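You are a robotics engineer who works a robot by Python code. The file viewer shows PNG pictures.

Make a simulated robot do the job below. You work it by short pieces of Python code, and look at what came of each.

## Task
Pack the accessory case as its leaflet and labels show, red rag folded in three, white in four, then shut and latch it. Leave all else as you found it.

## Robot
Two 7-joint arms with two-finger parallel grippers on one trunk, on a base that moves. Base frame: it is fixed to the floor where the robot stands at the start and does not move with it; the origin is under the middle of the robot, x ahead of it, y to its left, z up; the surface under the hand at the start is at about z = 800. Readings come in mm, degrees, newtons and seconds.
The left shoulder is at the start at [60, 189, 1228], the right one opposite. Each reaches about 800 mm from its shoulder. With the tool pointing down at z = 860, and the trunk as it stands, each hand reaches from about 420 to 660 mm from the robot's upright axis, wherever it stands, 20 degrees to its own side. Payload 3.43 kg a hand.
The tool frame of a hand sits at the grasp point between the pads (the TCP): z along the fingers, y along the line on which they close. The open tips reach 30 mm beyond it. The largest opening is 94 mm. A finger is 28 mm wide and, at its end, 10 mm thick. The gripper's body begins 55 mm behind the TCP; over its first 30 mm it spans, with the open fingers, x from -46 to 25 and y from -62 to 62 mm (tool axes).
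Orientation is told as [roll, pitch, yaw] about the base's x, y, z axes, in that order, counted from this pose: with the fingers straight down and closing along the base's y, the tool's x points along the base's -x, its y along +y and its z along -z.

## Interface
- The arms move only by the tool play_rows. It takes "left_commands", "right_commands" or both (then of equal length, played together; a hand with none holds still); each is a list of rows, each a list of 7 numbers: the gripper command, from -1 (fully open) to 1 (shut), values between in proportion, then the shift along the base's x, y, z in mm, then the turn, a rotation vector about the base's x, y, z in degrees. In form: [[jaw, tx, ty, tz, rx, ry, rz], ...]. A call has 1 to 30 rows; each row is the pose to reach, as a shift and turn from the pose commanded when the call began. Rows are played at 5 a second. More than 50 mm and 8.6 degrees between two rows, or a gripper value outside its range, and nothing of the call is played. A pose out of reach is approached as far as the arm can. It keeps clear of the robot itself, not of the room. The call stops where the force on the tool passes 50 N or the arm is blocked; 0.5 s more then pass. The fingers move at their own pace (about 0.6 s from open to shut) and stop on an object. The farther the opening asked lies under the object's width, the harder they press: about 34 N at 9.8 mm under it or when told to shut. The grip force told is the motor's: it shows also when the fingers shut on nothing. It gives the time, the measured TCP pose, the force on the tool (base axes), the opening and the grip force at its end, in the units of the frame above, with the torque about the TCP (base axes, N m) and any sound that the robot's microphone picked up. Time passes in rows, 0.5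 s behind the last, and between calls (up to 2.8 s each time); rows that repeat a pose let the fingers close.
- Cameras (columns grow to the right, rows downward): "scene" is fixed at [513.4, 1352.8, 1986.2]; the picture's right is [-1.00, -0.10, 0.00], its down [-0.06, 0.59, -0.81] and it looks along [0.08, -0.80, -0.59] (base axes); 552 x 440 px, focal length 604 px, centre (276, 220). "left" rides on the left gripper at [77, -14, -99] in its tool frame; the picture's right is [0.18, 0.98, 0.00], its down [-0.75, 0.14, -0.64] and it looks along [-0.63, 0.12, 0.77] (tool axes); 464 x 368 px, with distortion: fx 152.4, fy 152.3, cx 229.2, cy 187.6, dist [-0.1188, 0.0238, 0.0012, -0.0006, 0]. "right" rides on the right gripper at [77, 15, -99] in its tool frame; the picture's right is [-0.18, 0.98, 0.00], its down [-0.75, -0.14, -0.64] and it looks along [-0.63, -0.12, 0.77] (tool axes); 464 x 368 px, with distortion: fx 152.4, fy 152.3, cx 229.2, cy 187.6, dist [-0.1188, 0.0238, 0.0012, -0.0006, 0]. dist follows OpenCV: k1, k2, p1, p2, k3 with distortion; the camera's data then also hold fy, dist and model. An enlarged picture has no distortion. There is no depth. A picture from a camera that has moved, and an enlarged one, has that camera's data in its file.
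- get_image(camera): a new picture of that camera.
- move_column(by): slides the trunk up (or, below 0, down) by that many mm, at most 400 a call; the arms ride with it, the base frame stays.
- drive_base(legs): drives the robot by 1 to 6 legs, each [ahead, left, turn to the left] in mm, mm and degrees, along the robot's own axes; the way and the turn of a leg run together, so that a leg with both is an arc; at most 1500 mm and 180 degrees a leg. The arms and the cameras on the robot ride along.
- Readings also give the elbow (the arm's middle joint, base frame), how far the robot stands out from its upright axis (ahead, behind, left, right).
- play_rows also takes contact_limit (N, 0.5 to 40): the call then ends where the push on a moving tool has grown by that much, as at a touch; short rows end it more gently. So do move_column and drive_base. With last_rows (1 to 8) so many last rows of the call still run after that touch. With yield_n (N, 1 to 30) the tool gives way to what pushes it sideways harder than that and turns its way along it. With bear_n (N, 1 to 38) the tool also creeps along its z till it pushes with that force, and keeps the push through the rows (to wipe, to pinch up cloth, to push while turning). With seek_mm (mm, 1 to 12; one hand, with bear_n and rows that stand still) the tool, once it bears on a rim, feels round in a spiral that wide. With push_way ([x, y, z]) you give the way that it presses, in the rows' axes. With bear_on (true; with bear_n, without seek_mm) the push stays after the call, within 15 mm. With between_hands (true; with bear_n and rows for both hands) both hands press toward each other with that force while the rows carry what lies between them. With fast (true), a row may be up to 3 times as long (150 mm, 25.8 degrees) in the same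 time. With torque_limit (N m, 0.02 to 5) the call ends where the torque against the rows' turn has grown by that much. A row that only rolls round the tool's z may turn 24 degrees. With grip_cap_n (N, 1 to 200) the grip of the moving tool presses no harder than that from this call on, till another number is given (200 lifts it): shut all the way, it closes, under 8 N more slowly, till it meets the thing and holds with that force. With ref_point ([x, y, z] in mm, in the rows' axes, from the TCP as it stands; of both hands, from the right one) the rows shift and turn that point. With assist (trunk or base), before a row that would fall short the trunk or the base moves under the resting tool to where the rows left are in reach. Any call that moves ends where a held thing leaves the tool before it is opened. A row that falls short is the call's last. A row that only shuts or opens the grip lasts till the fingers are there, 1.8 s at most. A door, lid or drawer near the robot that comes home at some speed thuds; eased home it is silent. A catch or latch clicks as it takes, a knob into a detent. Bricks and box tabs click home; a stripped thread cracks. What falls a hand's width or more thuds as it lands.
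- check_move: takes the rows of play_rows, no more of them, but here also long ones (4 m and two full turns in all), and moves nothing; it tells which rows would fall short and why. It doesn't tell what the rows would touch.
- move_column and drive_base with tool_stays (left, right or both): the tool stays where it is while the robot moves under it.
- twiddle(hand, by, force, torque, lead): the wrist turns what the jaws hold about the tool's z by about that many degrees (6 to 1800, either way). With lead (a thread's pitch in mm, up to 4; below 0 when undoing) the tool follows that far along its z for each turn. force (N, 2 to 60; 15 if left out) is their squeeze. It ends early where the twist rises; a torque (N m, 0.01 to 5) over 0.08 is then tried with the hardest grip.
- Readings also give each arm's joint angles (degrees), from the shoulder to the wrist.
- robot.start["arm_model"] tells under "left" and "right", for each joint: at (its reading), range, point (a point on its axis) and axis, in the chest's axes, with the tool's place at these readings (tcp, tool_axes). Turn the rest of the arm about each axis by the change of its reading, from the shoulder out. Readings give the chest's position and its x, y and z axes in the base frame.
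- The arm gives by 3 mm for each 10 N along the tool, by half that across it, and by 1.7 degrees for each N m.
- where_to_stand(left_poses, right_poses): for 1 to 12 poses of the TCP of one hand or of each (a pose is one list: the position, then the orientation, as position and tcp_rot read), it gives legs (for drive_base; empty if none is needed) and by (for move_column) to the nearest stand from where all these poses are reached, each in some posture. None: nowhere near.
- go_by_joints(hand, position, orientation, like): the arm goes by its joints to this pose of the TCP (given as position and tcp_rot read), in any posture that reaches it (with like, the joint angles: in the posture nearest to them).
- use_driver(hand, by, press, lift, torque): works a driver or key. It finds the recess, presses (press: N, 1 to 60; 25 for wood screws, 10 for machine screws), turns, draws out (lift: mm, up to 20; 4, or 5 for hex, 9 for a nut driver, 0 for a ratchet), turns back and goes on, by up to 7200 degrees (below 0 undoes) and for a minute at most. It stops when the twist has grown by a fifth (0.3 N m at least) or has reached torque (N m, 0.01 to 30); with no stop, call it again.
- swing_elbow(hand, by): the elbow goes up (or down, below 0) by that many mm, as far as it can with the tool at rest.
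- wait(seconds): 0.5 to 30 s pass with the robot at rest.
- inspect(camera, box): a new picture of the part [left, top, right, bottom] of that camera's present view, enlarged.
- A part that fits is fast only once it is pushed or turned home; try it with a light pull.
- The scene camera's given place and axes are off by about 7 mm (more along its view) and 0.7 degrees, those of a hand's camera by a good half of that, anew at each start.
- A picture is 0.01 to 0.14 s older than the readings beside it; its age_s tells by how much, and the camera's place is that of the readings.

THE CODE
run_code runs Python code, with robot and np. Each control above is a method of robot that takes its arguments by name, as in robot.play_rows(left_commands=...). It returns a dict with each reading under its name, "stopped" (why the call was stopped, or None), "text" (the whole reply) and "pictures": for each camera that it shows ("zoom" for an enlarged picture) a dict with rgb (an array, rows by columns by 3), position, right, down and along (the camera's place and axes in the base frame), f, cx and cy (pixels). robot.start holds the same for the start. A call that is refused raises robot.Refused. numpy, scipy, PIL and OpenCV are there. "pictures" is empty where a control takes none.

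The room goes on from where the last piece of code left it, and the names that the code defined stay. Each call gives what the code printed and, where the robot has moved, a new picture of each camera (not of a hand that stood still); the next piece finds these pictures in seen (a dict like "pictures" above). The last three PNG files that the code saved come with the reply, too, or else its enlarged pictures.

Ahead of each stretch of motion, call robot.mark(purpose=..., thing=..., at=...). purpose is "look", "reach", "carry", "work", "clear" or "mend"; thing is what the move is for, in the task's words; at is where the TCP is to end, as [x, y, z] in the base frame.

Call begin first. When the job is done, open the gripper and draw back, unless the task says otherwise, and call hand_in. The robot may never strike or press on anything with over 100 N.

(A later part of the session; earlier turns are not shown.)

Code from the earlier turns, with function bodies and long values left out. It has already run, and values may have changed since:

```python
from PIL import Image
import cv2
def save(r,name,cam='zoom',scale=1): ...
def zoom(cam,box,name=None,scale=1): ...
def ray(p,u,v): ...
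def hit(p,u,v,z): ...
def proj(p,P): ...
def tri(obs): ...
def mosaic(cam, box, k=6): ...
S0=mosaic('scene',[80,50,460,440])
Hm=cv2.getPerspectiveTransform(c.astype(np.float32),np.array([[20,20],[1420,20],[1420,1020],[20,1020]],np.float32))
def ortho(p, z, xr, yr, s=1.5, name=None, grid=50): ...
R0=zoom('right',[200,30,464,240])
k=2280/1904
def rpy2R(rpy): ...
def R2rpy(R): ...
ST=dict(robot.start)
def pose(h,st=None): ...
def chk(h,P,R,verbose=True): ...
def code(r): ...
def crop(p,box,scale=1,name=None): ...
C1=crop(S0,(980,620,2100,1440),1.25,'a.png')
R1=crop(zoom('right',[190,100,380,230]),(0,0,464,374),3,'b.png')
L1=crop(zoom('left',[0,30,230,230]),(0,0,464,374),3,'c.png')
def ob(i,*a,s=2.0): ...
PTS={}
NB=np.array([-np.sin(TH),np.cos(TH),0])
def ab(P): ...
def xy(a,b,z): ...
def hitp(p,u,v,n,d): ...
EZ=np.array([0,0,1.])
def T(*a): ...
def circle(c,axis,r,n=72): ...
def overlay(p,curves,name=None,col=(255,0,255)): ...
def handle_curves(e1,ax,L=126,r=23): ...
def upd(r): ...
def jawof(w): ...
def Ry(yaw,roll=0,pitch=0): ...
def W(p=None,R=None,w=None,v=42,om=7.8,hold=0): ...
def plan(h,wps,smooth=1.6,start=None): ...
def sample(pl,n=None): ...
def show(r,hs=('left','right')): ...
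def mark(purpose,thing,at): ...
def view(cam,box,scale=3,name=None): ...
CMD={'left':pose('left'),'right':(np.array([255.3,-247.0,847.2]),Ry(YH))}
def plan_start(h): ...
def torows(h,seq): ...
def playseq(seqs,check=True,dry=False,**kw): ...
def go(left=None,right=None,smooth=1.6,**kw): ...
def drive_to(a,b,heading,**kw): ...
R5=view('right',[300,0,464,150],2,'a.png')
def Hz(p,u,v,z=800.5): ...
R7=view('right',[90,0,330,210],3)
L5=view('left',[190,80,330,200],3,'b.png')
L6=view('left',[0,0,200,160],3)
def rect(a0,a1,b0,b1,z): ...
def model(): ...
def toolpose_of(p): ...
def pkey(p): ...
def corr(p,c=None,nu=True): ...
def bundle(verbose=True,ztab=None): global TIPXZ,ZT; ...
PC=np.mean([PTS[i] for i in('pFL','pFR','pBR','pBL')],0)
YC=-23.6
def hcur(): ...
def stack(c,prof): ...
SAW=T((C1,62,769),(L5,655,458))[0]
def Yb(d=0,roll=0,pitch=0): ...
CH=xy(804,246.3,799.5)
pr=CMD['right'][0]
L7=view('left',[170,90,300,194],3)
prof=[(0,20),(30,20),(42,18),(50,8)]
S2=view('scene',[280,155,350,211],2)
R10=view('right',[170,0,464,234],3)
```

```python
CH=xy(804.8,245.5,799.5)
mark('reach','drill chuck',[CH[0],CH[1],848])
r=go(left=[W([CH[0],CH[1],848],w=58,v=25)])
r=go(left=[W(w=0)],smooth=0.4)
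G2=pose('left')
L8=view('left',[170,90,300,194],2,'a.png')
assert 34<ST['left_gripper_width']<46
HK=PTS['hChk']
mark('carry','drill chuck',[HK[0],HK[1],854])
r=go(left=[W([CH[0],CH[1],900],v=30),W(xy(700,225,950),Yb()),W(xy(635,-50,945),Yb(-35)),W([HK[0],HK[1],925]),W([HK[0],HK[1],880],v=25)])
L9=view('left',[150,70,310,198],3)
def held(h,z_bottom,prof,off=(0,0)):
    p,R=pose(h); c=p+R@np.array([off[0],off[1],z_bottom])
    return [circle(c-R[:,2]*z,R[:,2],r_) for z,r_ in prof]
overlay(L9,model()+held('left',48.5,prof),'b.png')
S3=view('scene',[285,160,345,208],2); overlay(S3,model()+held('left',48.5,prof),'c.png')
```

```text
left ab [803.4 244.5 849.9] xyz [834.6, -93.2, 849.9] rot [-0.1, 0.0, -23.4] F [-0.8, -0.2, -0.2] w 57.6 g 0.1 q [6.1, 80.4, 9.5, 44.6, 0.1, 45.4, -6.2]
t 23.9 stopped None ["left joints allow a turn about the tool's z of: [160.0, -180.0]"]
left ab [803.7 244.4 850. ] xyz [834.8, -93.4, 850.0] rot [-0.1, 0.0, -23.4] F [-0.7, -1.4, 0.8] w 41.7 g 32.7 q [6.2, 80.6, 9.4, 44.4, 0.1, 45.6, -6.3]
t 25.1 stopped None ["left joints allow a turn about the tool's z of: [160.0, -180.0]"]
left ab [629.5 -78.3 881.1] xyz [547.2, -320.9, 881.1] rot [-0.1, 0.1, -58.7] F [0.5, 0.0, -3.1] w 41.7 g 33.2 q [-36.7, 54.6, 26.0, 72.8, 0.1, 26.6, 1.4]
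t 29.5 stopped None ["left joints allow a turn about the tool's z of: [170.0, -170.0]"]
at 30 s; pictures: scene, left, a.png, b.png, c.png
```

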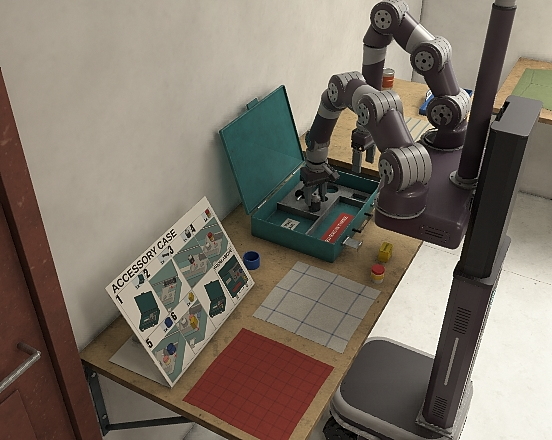

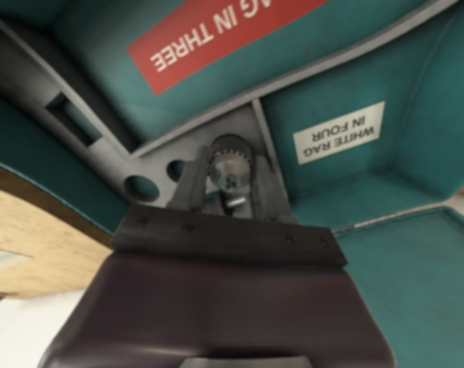

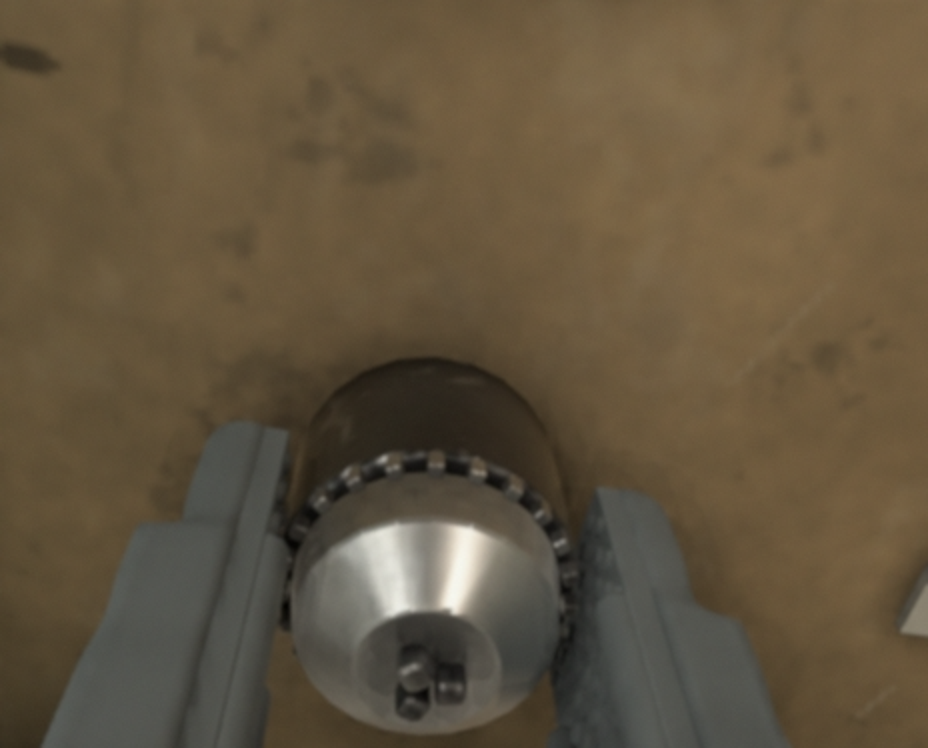

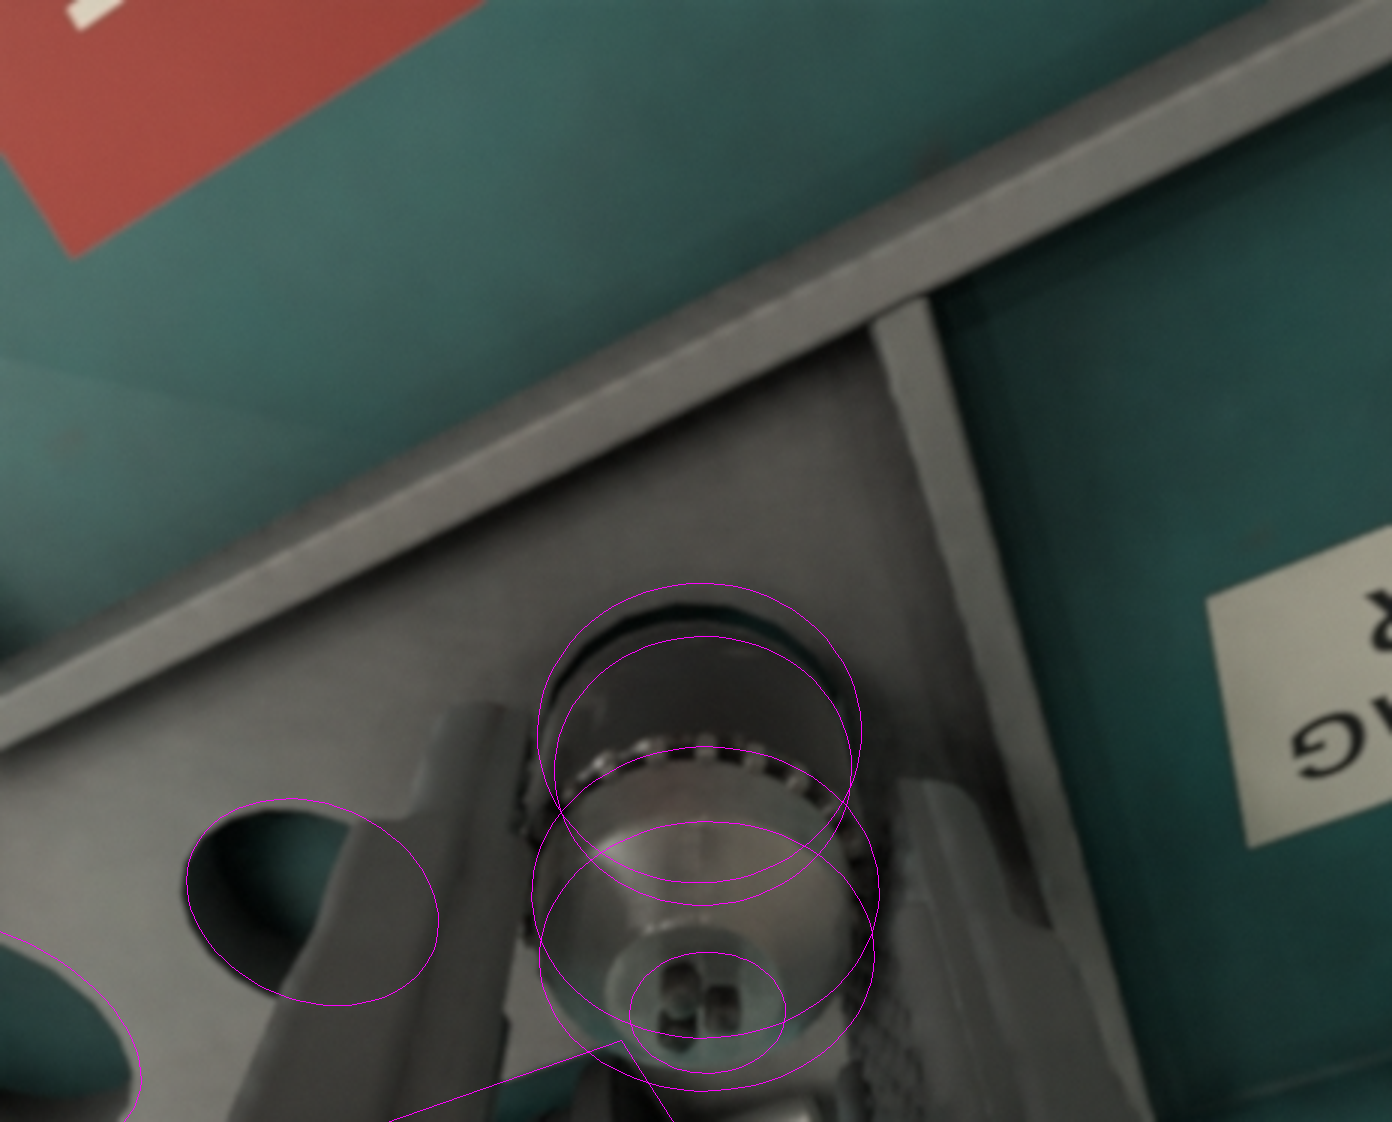

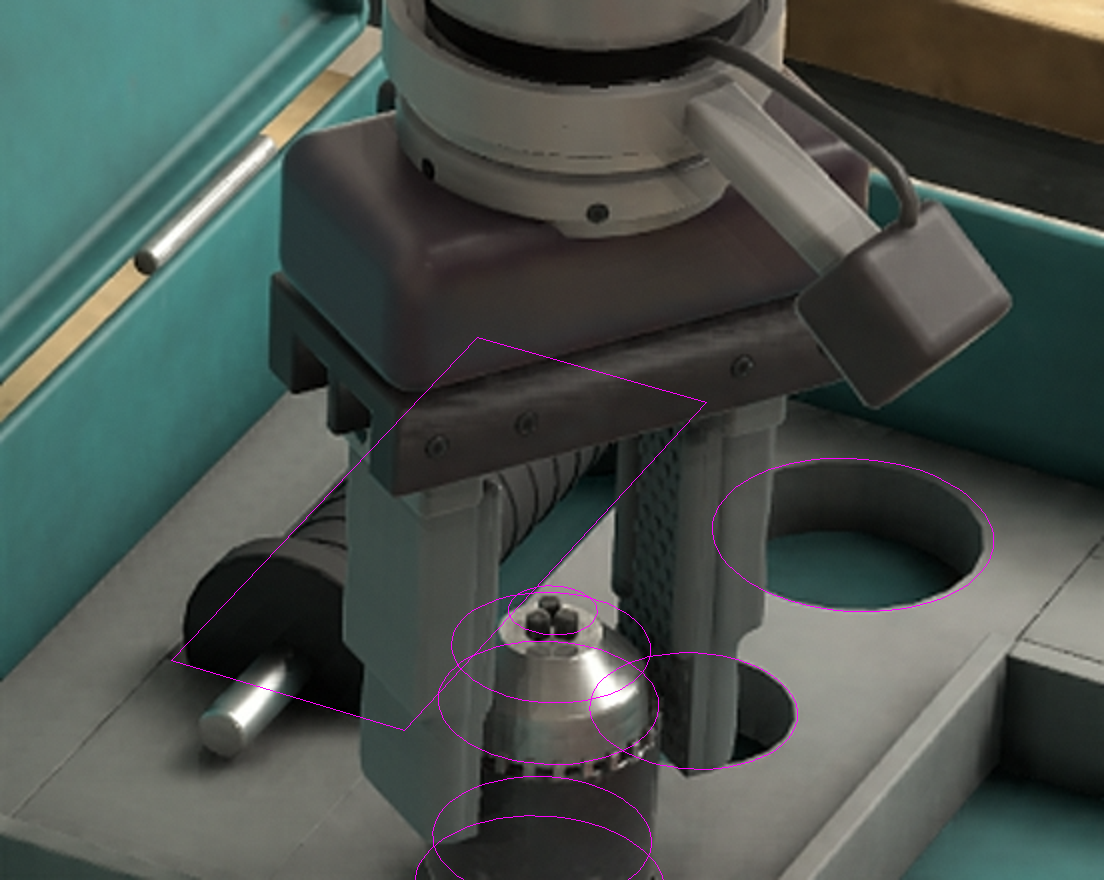

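```python
p,R=pose('left')
tl=lambda X:R.T@(X-p)
print('chuck near',tl(Hz(L9,700,620,p[2]-50.5)),'hole near',tl(Hz(L9,700,603,821.5)))
print('hole sides',tl(Hz(L9,552,690,821.5)),tl(Hz(L9,845,700,821.5)))
print('jar hole',[tl(Hz(L9,u,v,821.5)) for u,v in[(290,809),(183,890),(270,997)]],tl(PTS['hJar']),tl(HK))
print('top',tl(Hz(L9,697,995,p[2]-1)),tl(Hz(L9,697,995,p[2]-3)))
print('lab',tl(Hz(L9,73,261,806)),tl(PTS['lab']),tl(Hz(L9,1206,597,805.8)),tl(PTS['wl1']),tl(Hz(L9,1248,849,805.8)),tl(PTS['wl2']))
S4=view('scene',[295,182,331,211],2); overlay(S4,[circle(HK,EZ,22)]+held('left',50.5,[(0,20.5),(49,9)]),'a.png')
R11=view('right',[270,115,370,195],2); overlay(R11,[circle(HK,EZ,22)]+held('left',50.5,[(0,20.5),(49,9)]),'b.png')
```

```text
chuck near [20.8 -4.5 50.5] hole near [19.6 -4.2 59.6]
hole sides [  4.  -21.9  59.6] [10.2 18.2 59.6]
jar hole [array([-21.8, -57.8,  59.7]), array([-39.4, -74.4,  59.7]), array([-58.5, -61.8,  59.6])] [-39.8 -54.6  60.5] [-0.5 -0.3 59.8]
top [ 0.5 -1.2  1. ] [-1.1 -0.9  3. ]
lab [ 40.6 -86.3  75.3] [ 42.2 -84.7  74.8] [28.6 68.4 75.2] [29.1 69.8 75.1] [-8.9 94.6 75.1] [-7.8 95.7 75.1]
at 30 s; pictures: a.png, b.png
```

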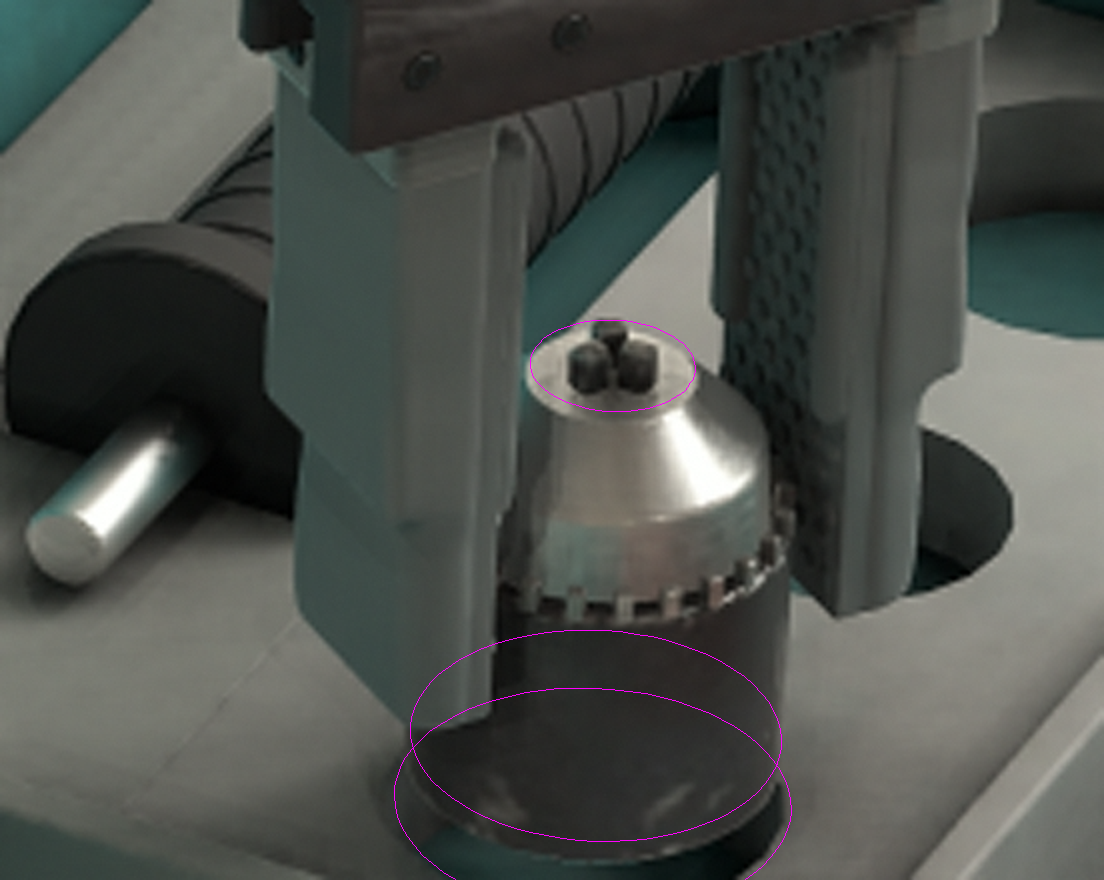

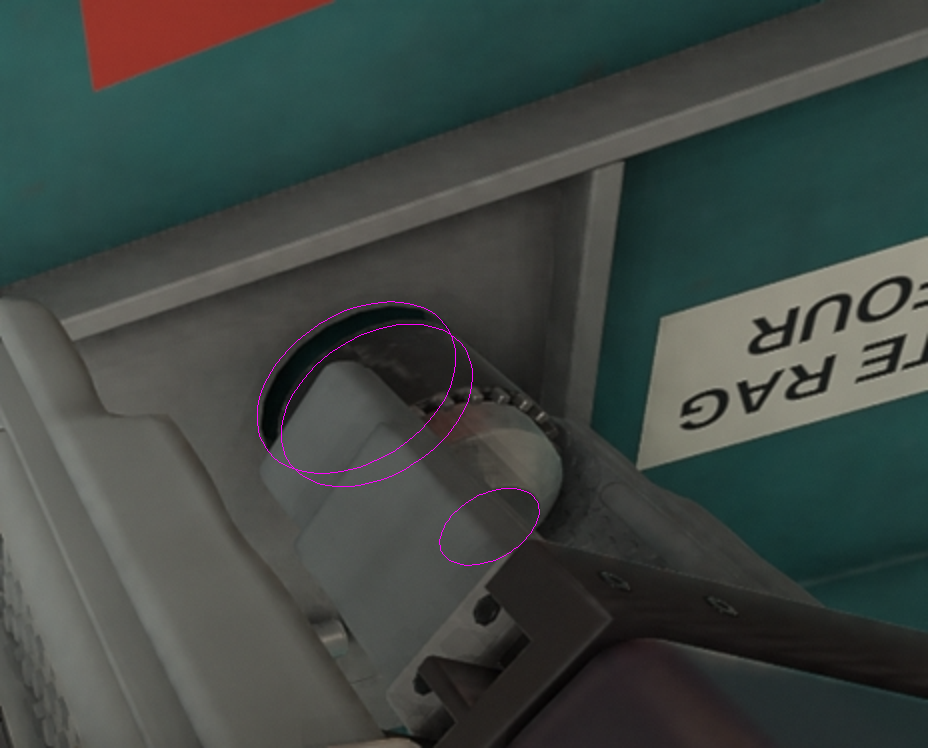

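```python
t=CMD['left'][0]+CMD['left'][1]@np.array([-2.2,-0.5,0])
r=go(left=[W([t[0],t[1],875],v=6),W([t[0],t[1],861],v=5),W([t[0],t[1],850],v=3)],smooth=0.6,contact_limit=6)
S4=view('scene',[285,175,345,223],2,'a.png')
```

```text
left ab [628.8 -81.  857.9] xyz [545.5, -323.1, 857.9] rot [0.1, 0.2, -58.7] F [1.5, 2.4, -2.2] w 41.7 g 33.3 q [-37.0, 58.8, 25.7, 69.6, -0.2, 26.0, 1.9]
t 31.4 stopped stopped in row 7 (left hand): the force on the tool changed by as much as was asked; the commanded pose now lies on the row's line, as far along as the tool got ["left joints allow a turn about the tool's z of: [170.0, -170.0]", "stopped in row 7 (left hand): the force on the tool changed by as much as was asked; the commanded pose now lies on the row's line, as far along as the tool got"]
at 31 s; pictures: scene, left, a.png
```

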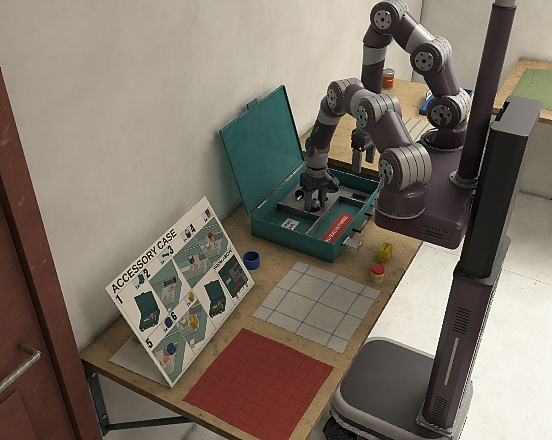

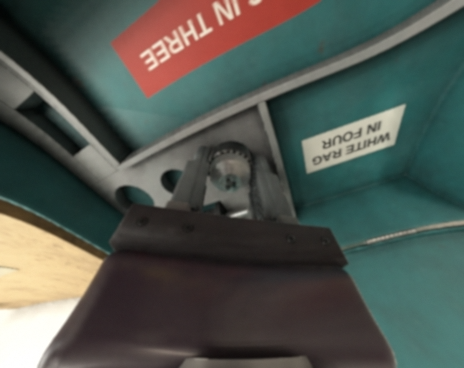

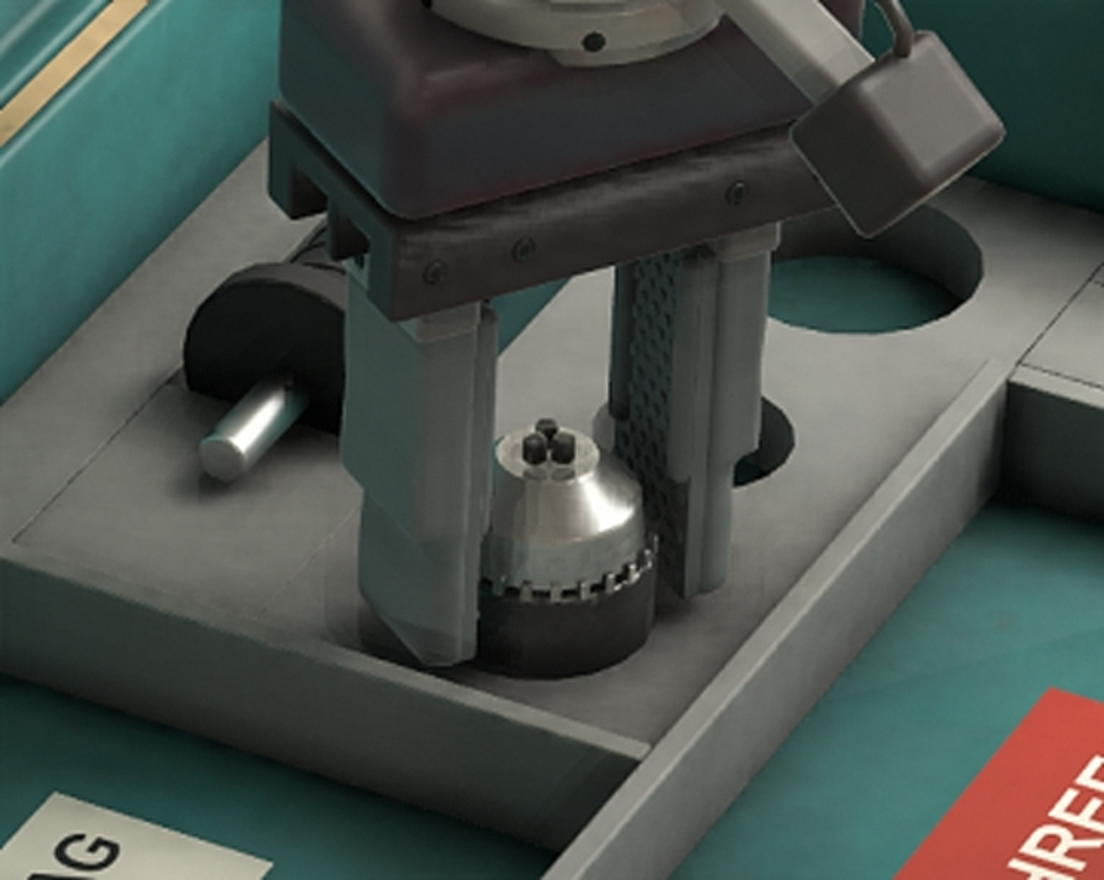

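```python
pl=CMD['left'][0]
mark('clear','drill chuck',xy(430,228,925))
wl=[W([pl[0],pl[1],930],v=30),W(xy(425,228,925),Yb(-35),62)]
r=go(left=[W(w=50)],smooth=0.3)
r=go(left=wl)
mark('reach','grease jar',xy(322,130,849))
r=drive_to(122,-100,YC)
L10=view('left',[150,60,310,188],3)
JR=np.array([*PTS['jar'][:2],800.])
pj=[(0,17.5),(30,18.5),(41.6,18.5)]
overlay(L10,stack(JR,pj),'a.png')
```

```text
left ab [629.8 -82.1 859.3] xyz [546.0, -324.5, 859.3] rot [-0.2, -0.1, -58.7] F [0.7, -0.7, -0.6] w 49.5 g 0.0 q [-36.9, 58.8, 25.7, 69.6, 0.2, 25.7, 1.5]
t 32.6 stopped None ["left joints allow a turn about the tool's z of: [170.0, -170.0]"]
Traceback (most recent call last):
  File "code29", line 6, in <module>
    r=go(left=wl)
  File "code15", line 28, in go
    return playseq({h:sample(p,n) for h,p in pls.items()},**kw)
  File "code15", line 15, in playseq
    if 'every row is in reach' not in c['text']: raise RuntimeError(c['text'])
                                                 ^^^^^^^^^^^^^^^^^^^^^^^^^^^^^
RuntimeError: left hand would fall short: row 11, 12, 13 (row 11: the arm would meet the robot's body; short by 34.0 mm and 0.0 degrees; another posture of the arm reaches the last pose; with assist the robot looks for a place from which the rows are in reach)
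at 33 s; pictures: scene, left
```

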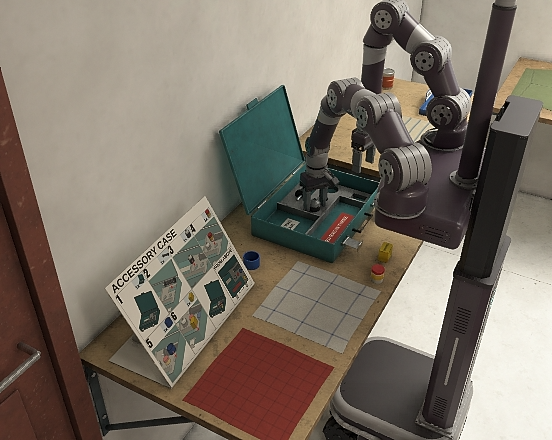

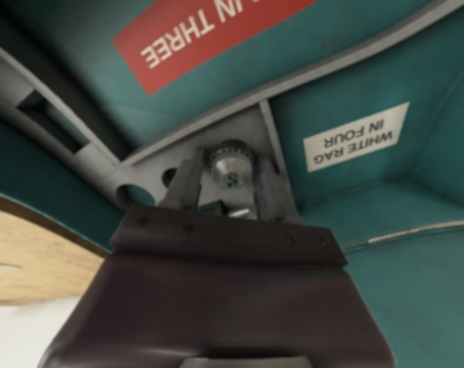

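```python
def rel(x,y,z):
    bx,by,th=ST['robot x, y, heading']; c,s=np.cos(np.radians(th)),np.sin(np.radians(th))
    return np.array([bx+c*x-s*y,by+s*x+c*y,z])
def dry(h,wps):
    seq=sample(plan(h,wps,0.1,plan_start(h)))
    if len(seq)>30: seq=[seq[int(i)] for i in np.linspace(0,len(seq)-1,30)]
    t=robot.check_move(**{h+'_commands':torows(h,seq)})['text']; return t[:150]
for x,y,yaw in[(200,230,-35),(200,230,0),(220,230,-35),(220,230,0),(240,230,-35),(220,230,-70)]:
    print(x,y,yaw,dry('left',[W([pl[0],pl[1],930]),W(rel(x+60,y,925),Yb(yaw)),W(rel(x,y,890)),W(rel(x,y,849))]))
```

```text
200 230 -35 every row is in reach
200 230 0 every row is in reach
220 230 -35 every row is in reach
220 230 0 every row is in reach
240 230 -35 every row is in reach
220 230 -70 every row is in reach
at 33 s; pictures: scene
```

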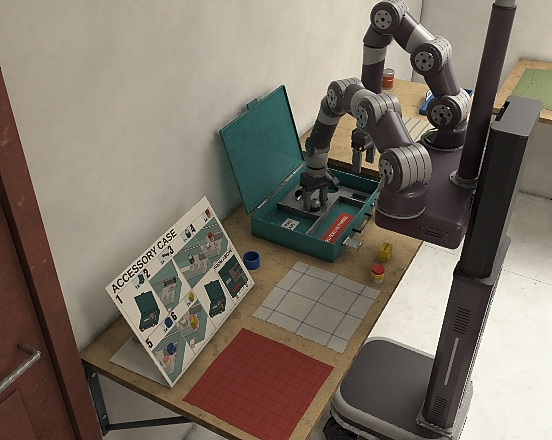

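```python
mark('clear','drill chuck',rel(265,230,925))
r=go(left=[W([pl[0],pl[1],930],v=30),W(rel(265,230,925),Yb(-30),62)])
JR=np.array([*PTS['jar'][:2],800.])
mark('reach','grease jar',[JR[0],JR[1],849])
r=drive_to(114,-102,YC)
r=go(left=[W([JR[0],JR[1],890],Yb(-30),60,v=30)])
L10=view('left',[150,60,310,188],3)
pj=[(0,17.5),(30,18.5),(41.6,18.5)]
overlay(L10,stack(JR,pj),'a.png')
S5=view('scene',[285,165,355,221],2,'b.png')
```

```text
left ab [481.9 228.6 923.8] xyz [533.0, 19.3, 923.8] rot [-0.2, -0.3, -53.8] F [-0.2, -0.6, -0.9] w 61.7 g 0.2 q [11.2, 22.4, 47.0, 119.7, -2.4, -9.2, -39.0]
t 36.2 stopped None ["left joints allow a turn about the tool's z of: [290.0, -210.0]"]
from [214.7  -1.    0. ] -23.5
leg [-100.24623458440269, -101.47903954307235, -0.10000000000000142] base now [ 110.9 -102.1    0. ] -23.7
left ab [382.1 121.9 925. ] xyz [399.1, -39.2, 925.0] rot [-0.2, -0.4, -54.1] F [0.3, -0.3, 0.3] w 61.7 g 0.0 q [11.1, 22.4, 46.9, 119.8, -2.4, -9.2, -39.0]
right ab [ 417.8 -314.1  980.5] xyz [259.5, -453.7, 980.5] rot [0.1, 0.0, -34.1] F [0.3, 0.0, -0.3] w 69.8 g 0.1 q [4.7, 27.6, 19.1, 133.2, -15.9, 0.2, 21.4]
t 38.0 stopped None []
left ab [326.  130.2 889.6] xyz [350.9, -9.4, 889.6] rot [-0.2, 0.2, -53.9] F [1.0, -0.1, -0.3] w 60.6 g 0.1 q [16.8, 26.6, 56.7, 119.9, 0.0, -23.0, -46.9]
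t 39.3 stopped None ["left joints allow a turn about the tool's z of: [120.0, -210.0]"]
at 39 s; pictures: scene, right, left, a.png, b.png
```

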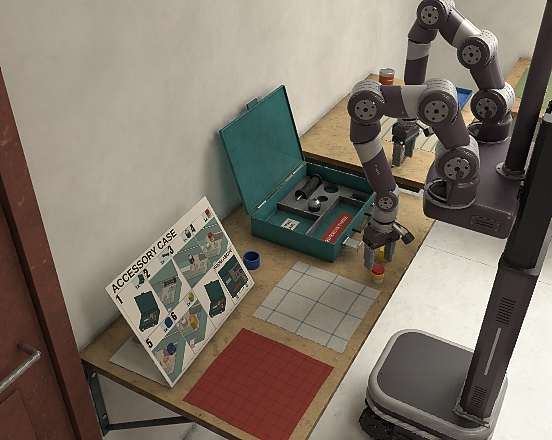

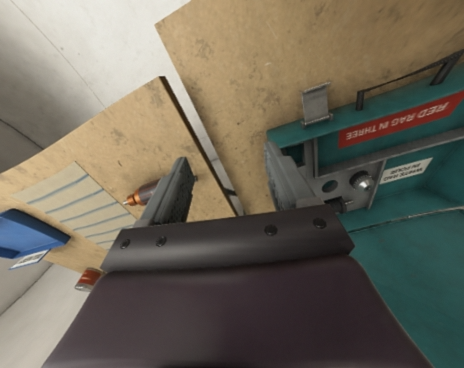

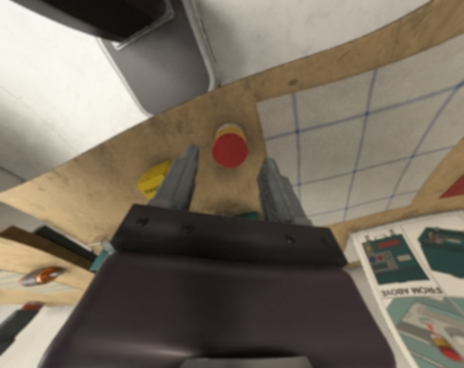

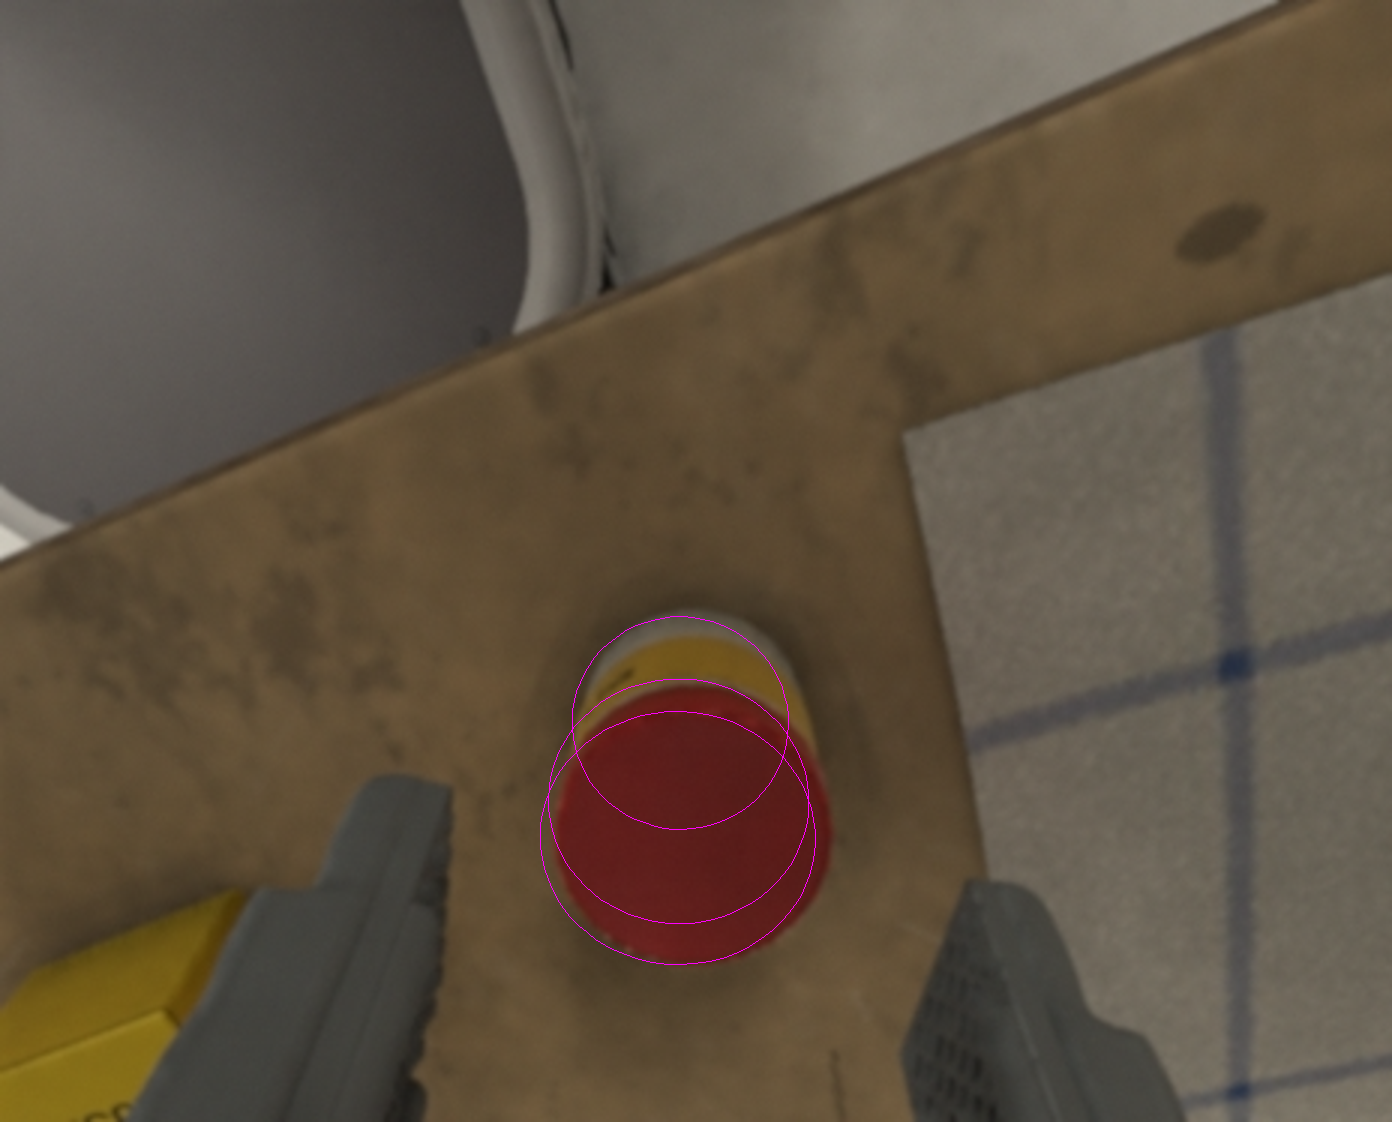

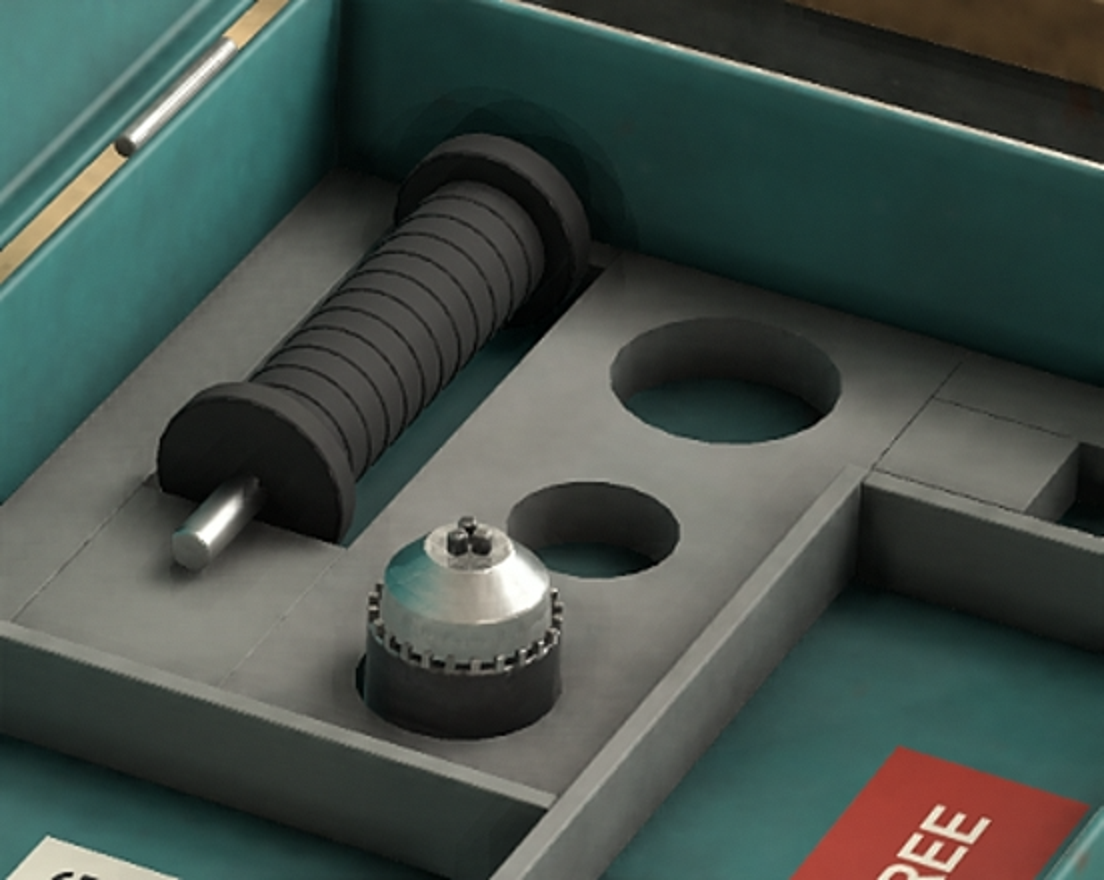

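```python
def intool(p,u,v,z):
    tp,tR=toolpose_of(p); return tR.T@(Hz(p,u,v,z)-tp)
o=intool(L10,693,836,841.6); print(o)
t=CMD['left'][0]+CMD['left'][1]@np.array([o[0],o[1],0])
r=go(left=[W([t[0],t[1],850],w=54,v=22)])
r=go(left=[W(w=0)],smooth=0.4)
zj=ST['left_position'][2]
L11=view('left',[170,90,300,194],2,'a.png')
assert 30<ST['left_gripper_width']<41
HJ=PTS['hJar']
mark('carry','grease jar',[HJ[0],HJ[1],857])
r=go(left=[W([t[0],t[1],888],v=28),W(xy(385,85,945)),W(xy(610,-125,945),Yb(-45)),W([HJ[0],HJ[1],925]),W([HJ[0],HJ[1],880],v=25)])
L12=view('left',[150,70,310,198],3)
overlay(L12,[circle(HJ,EZ,19)]+held('left',50,pj),'b.png')
S3=view('scene',[300,170,346,207],2); overlay(S3,[circle(HJ,EZ,19)]+held('left',50,pj),'c.png')
```

```text
[ 3.3 -1.  48.2]
left ab [320.4 133.2 848.9] xyz [347.0, -4.4, 848.9] rot [0.1, 0.1, -53.5] F [-0.6, -0.3, 0.8] w 53.5 g 0.0 q [17.6, 35.2, 60.6, 111.6, 0.2, -27.3, -47.5]
t 40.6 stopped None ["left joints allow a turn about the tool's z of: [120.0, -220.0]"]
left ab [320.8 133.2 849.1] xyz [347.3, -4.5, 849.1] rot [0.1, 0.2, -53.5] F [0.3, 0.0, 0.0] w 37.3 g 32.6 q [17.6, 35.1, 60.4, 111.6, 0.3, -27.0, -47.5]
t 45.3 stopped None ["left joints allow a turn about the tool's z of: [120.0, -220.0]"]
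left ab [370.4  98.3 928.1] xyz [379.1, -56.2, 928.1] rot [-0.1, 0.2, -53.4] F [-0.2, 0.1, 0.1] w 37.3 g 32.6 q [4.1, 20.3, 48.3, 122.5, 0.5, -11.1, -34.1]
t 46.9 stopped None ["left hand out of reach, approached as far as the arm can: row 5 (row 5: the arm would meet the robot's body; short by 34.0 mm and 1.0 degrees)", "left joints allow a turn about the tool's z of: [300.0, 0.0]"]
at 47 s; pictures: scene, left, a.png, b.png, c.png
```

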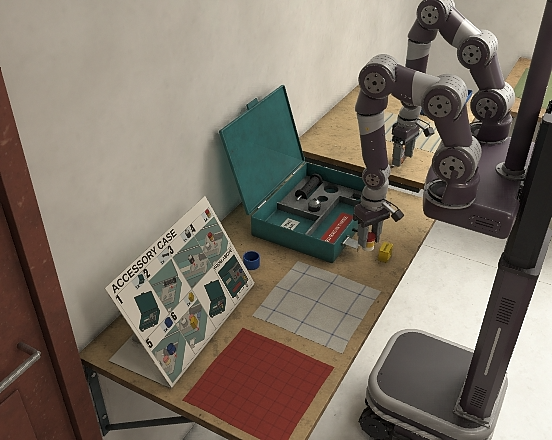

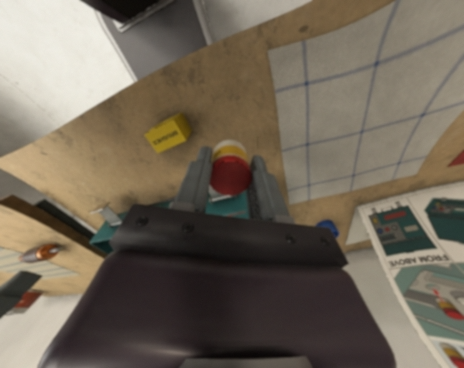

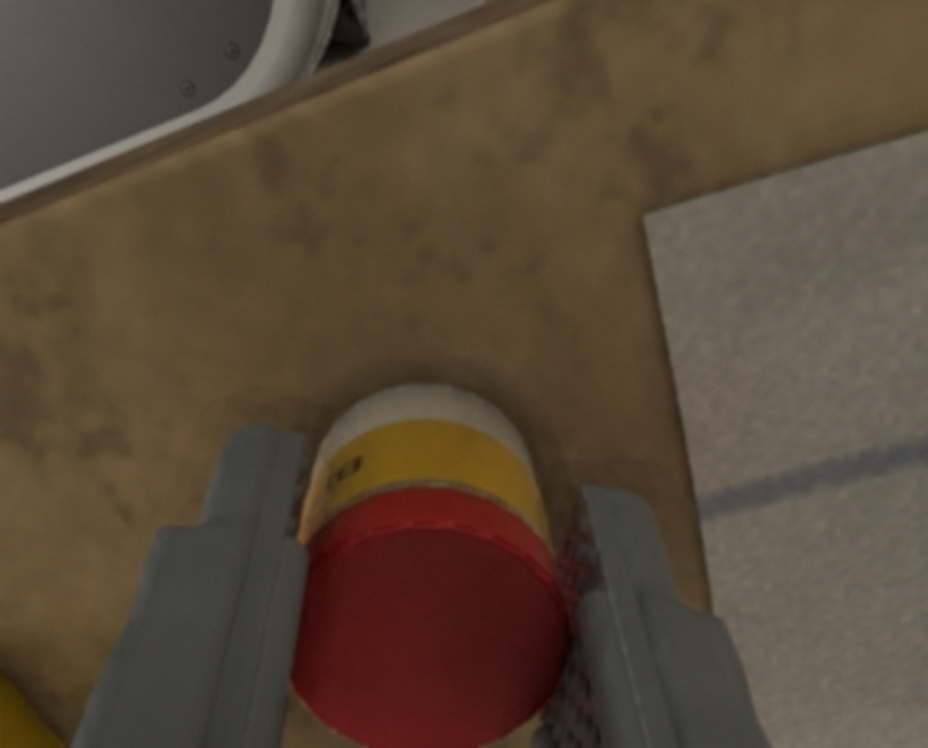

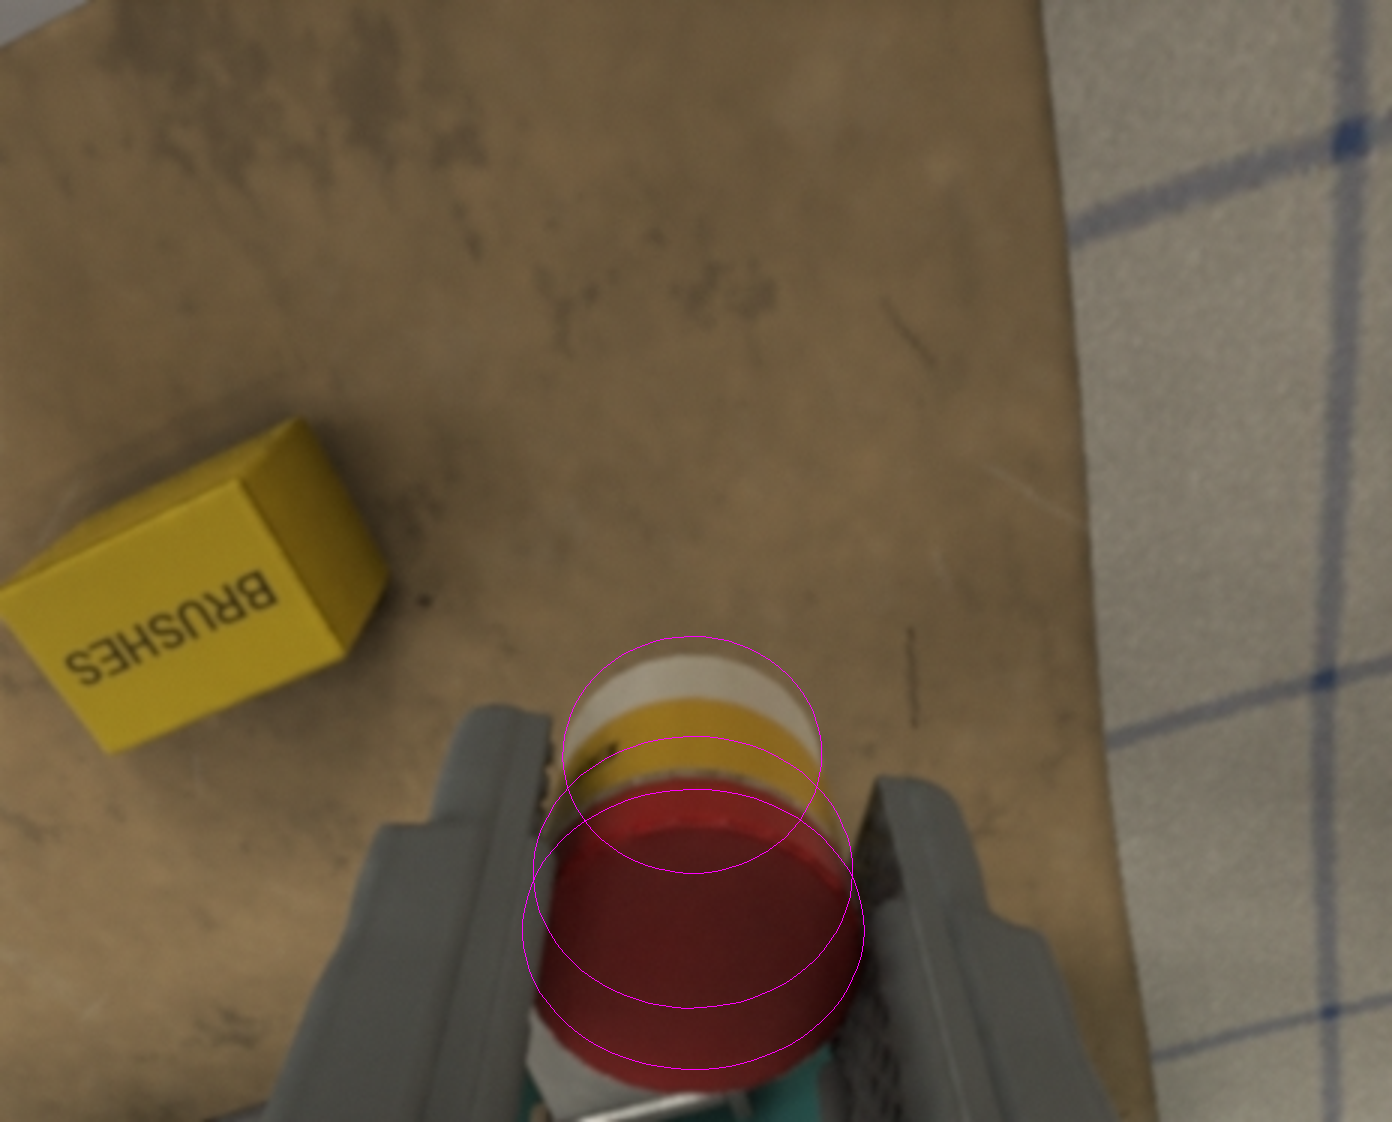

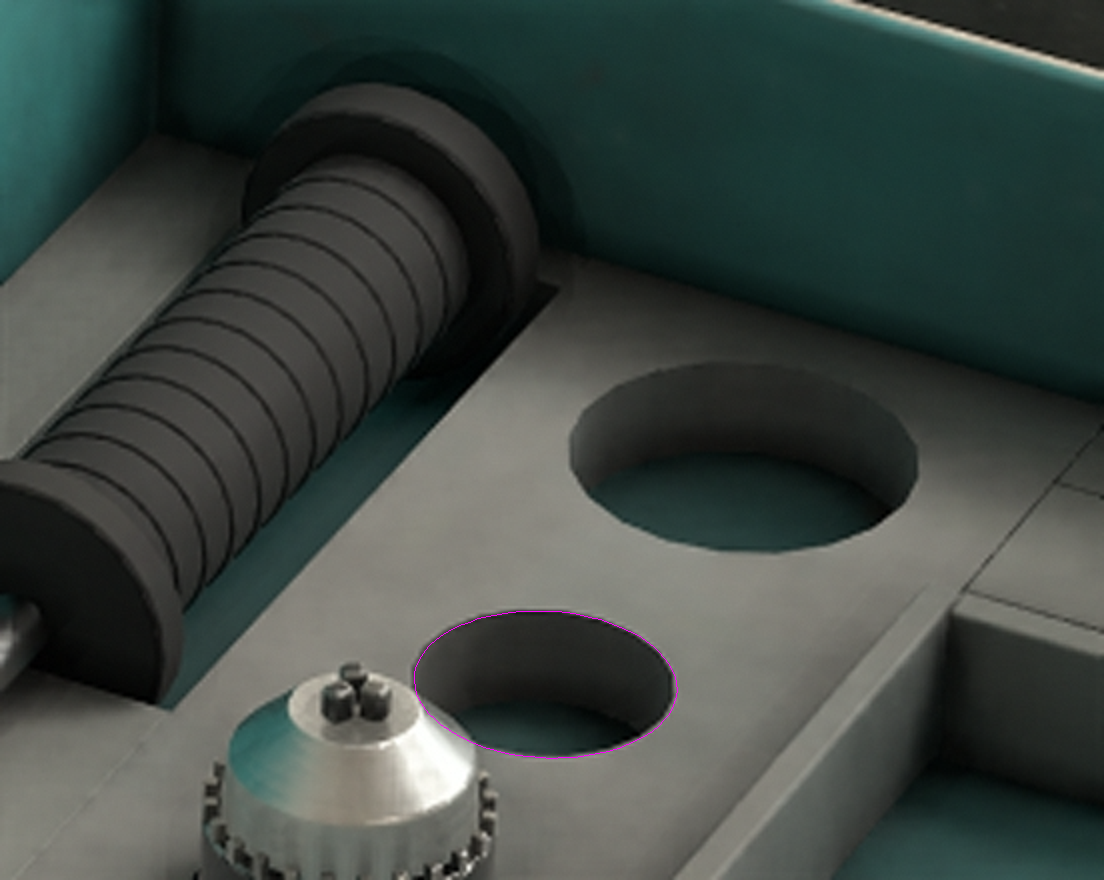

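```python
print(intool(L12,694,653,ST['left_position'][2]-49))
mark('carry','grease jar',[HJ[0],HJ[1],857])
tj=HJ-Yb(-45)@np.array([-2.2,0,0])
r=go(left=[W(xy(450,95,945)),W(xy(610,-115,945),Yb(-45)),W([tj[0],tj[1],925]),W([tj[0],tj[1],879],v=25)])
L12=view('left',[150,70,310,198],3)
overlay(L12,[circle(HJ,EZ,19)]+held('left',49,pj,(-2.2,0)),'b.png')
S3=view('scene',[300,170,346,207],2); overlay(S3,[circle(HJ,EZ,19)]+held('left',49,pj,(-2.2,0)),'c.png')
```

```text
[15.5 -3.3 49.7]
left ab [ 627.6 -145.1  881.9] xyz [519.0, -381.5, 881.9] rot [0.0, 0.0, -69.0] F [-0.9, -0.6, -0.1] w 37.3 g 32.1 q [-26.5, 69.3, 13.2, 58.5, -0.1, 38.8, -18.8]
t 50.7 stopped None ["left joints allow a turn about the tool's z of: [150.0, -190.0]"]
at 51 s; pictures: scene, left, b.png, c.png
```

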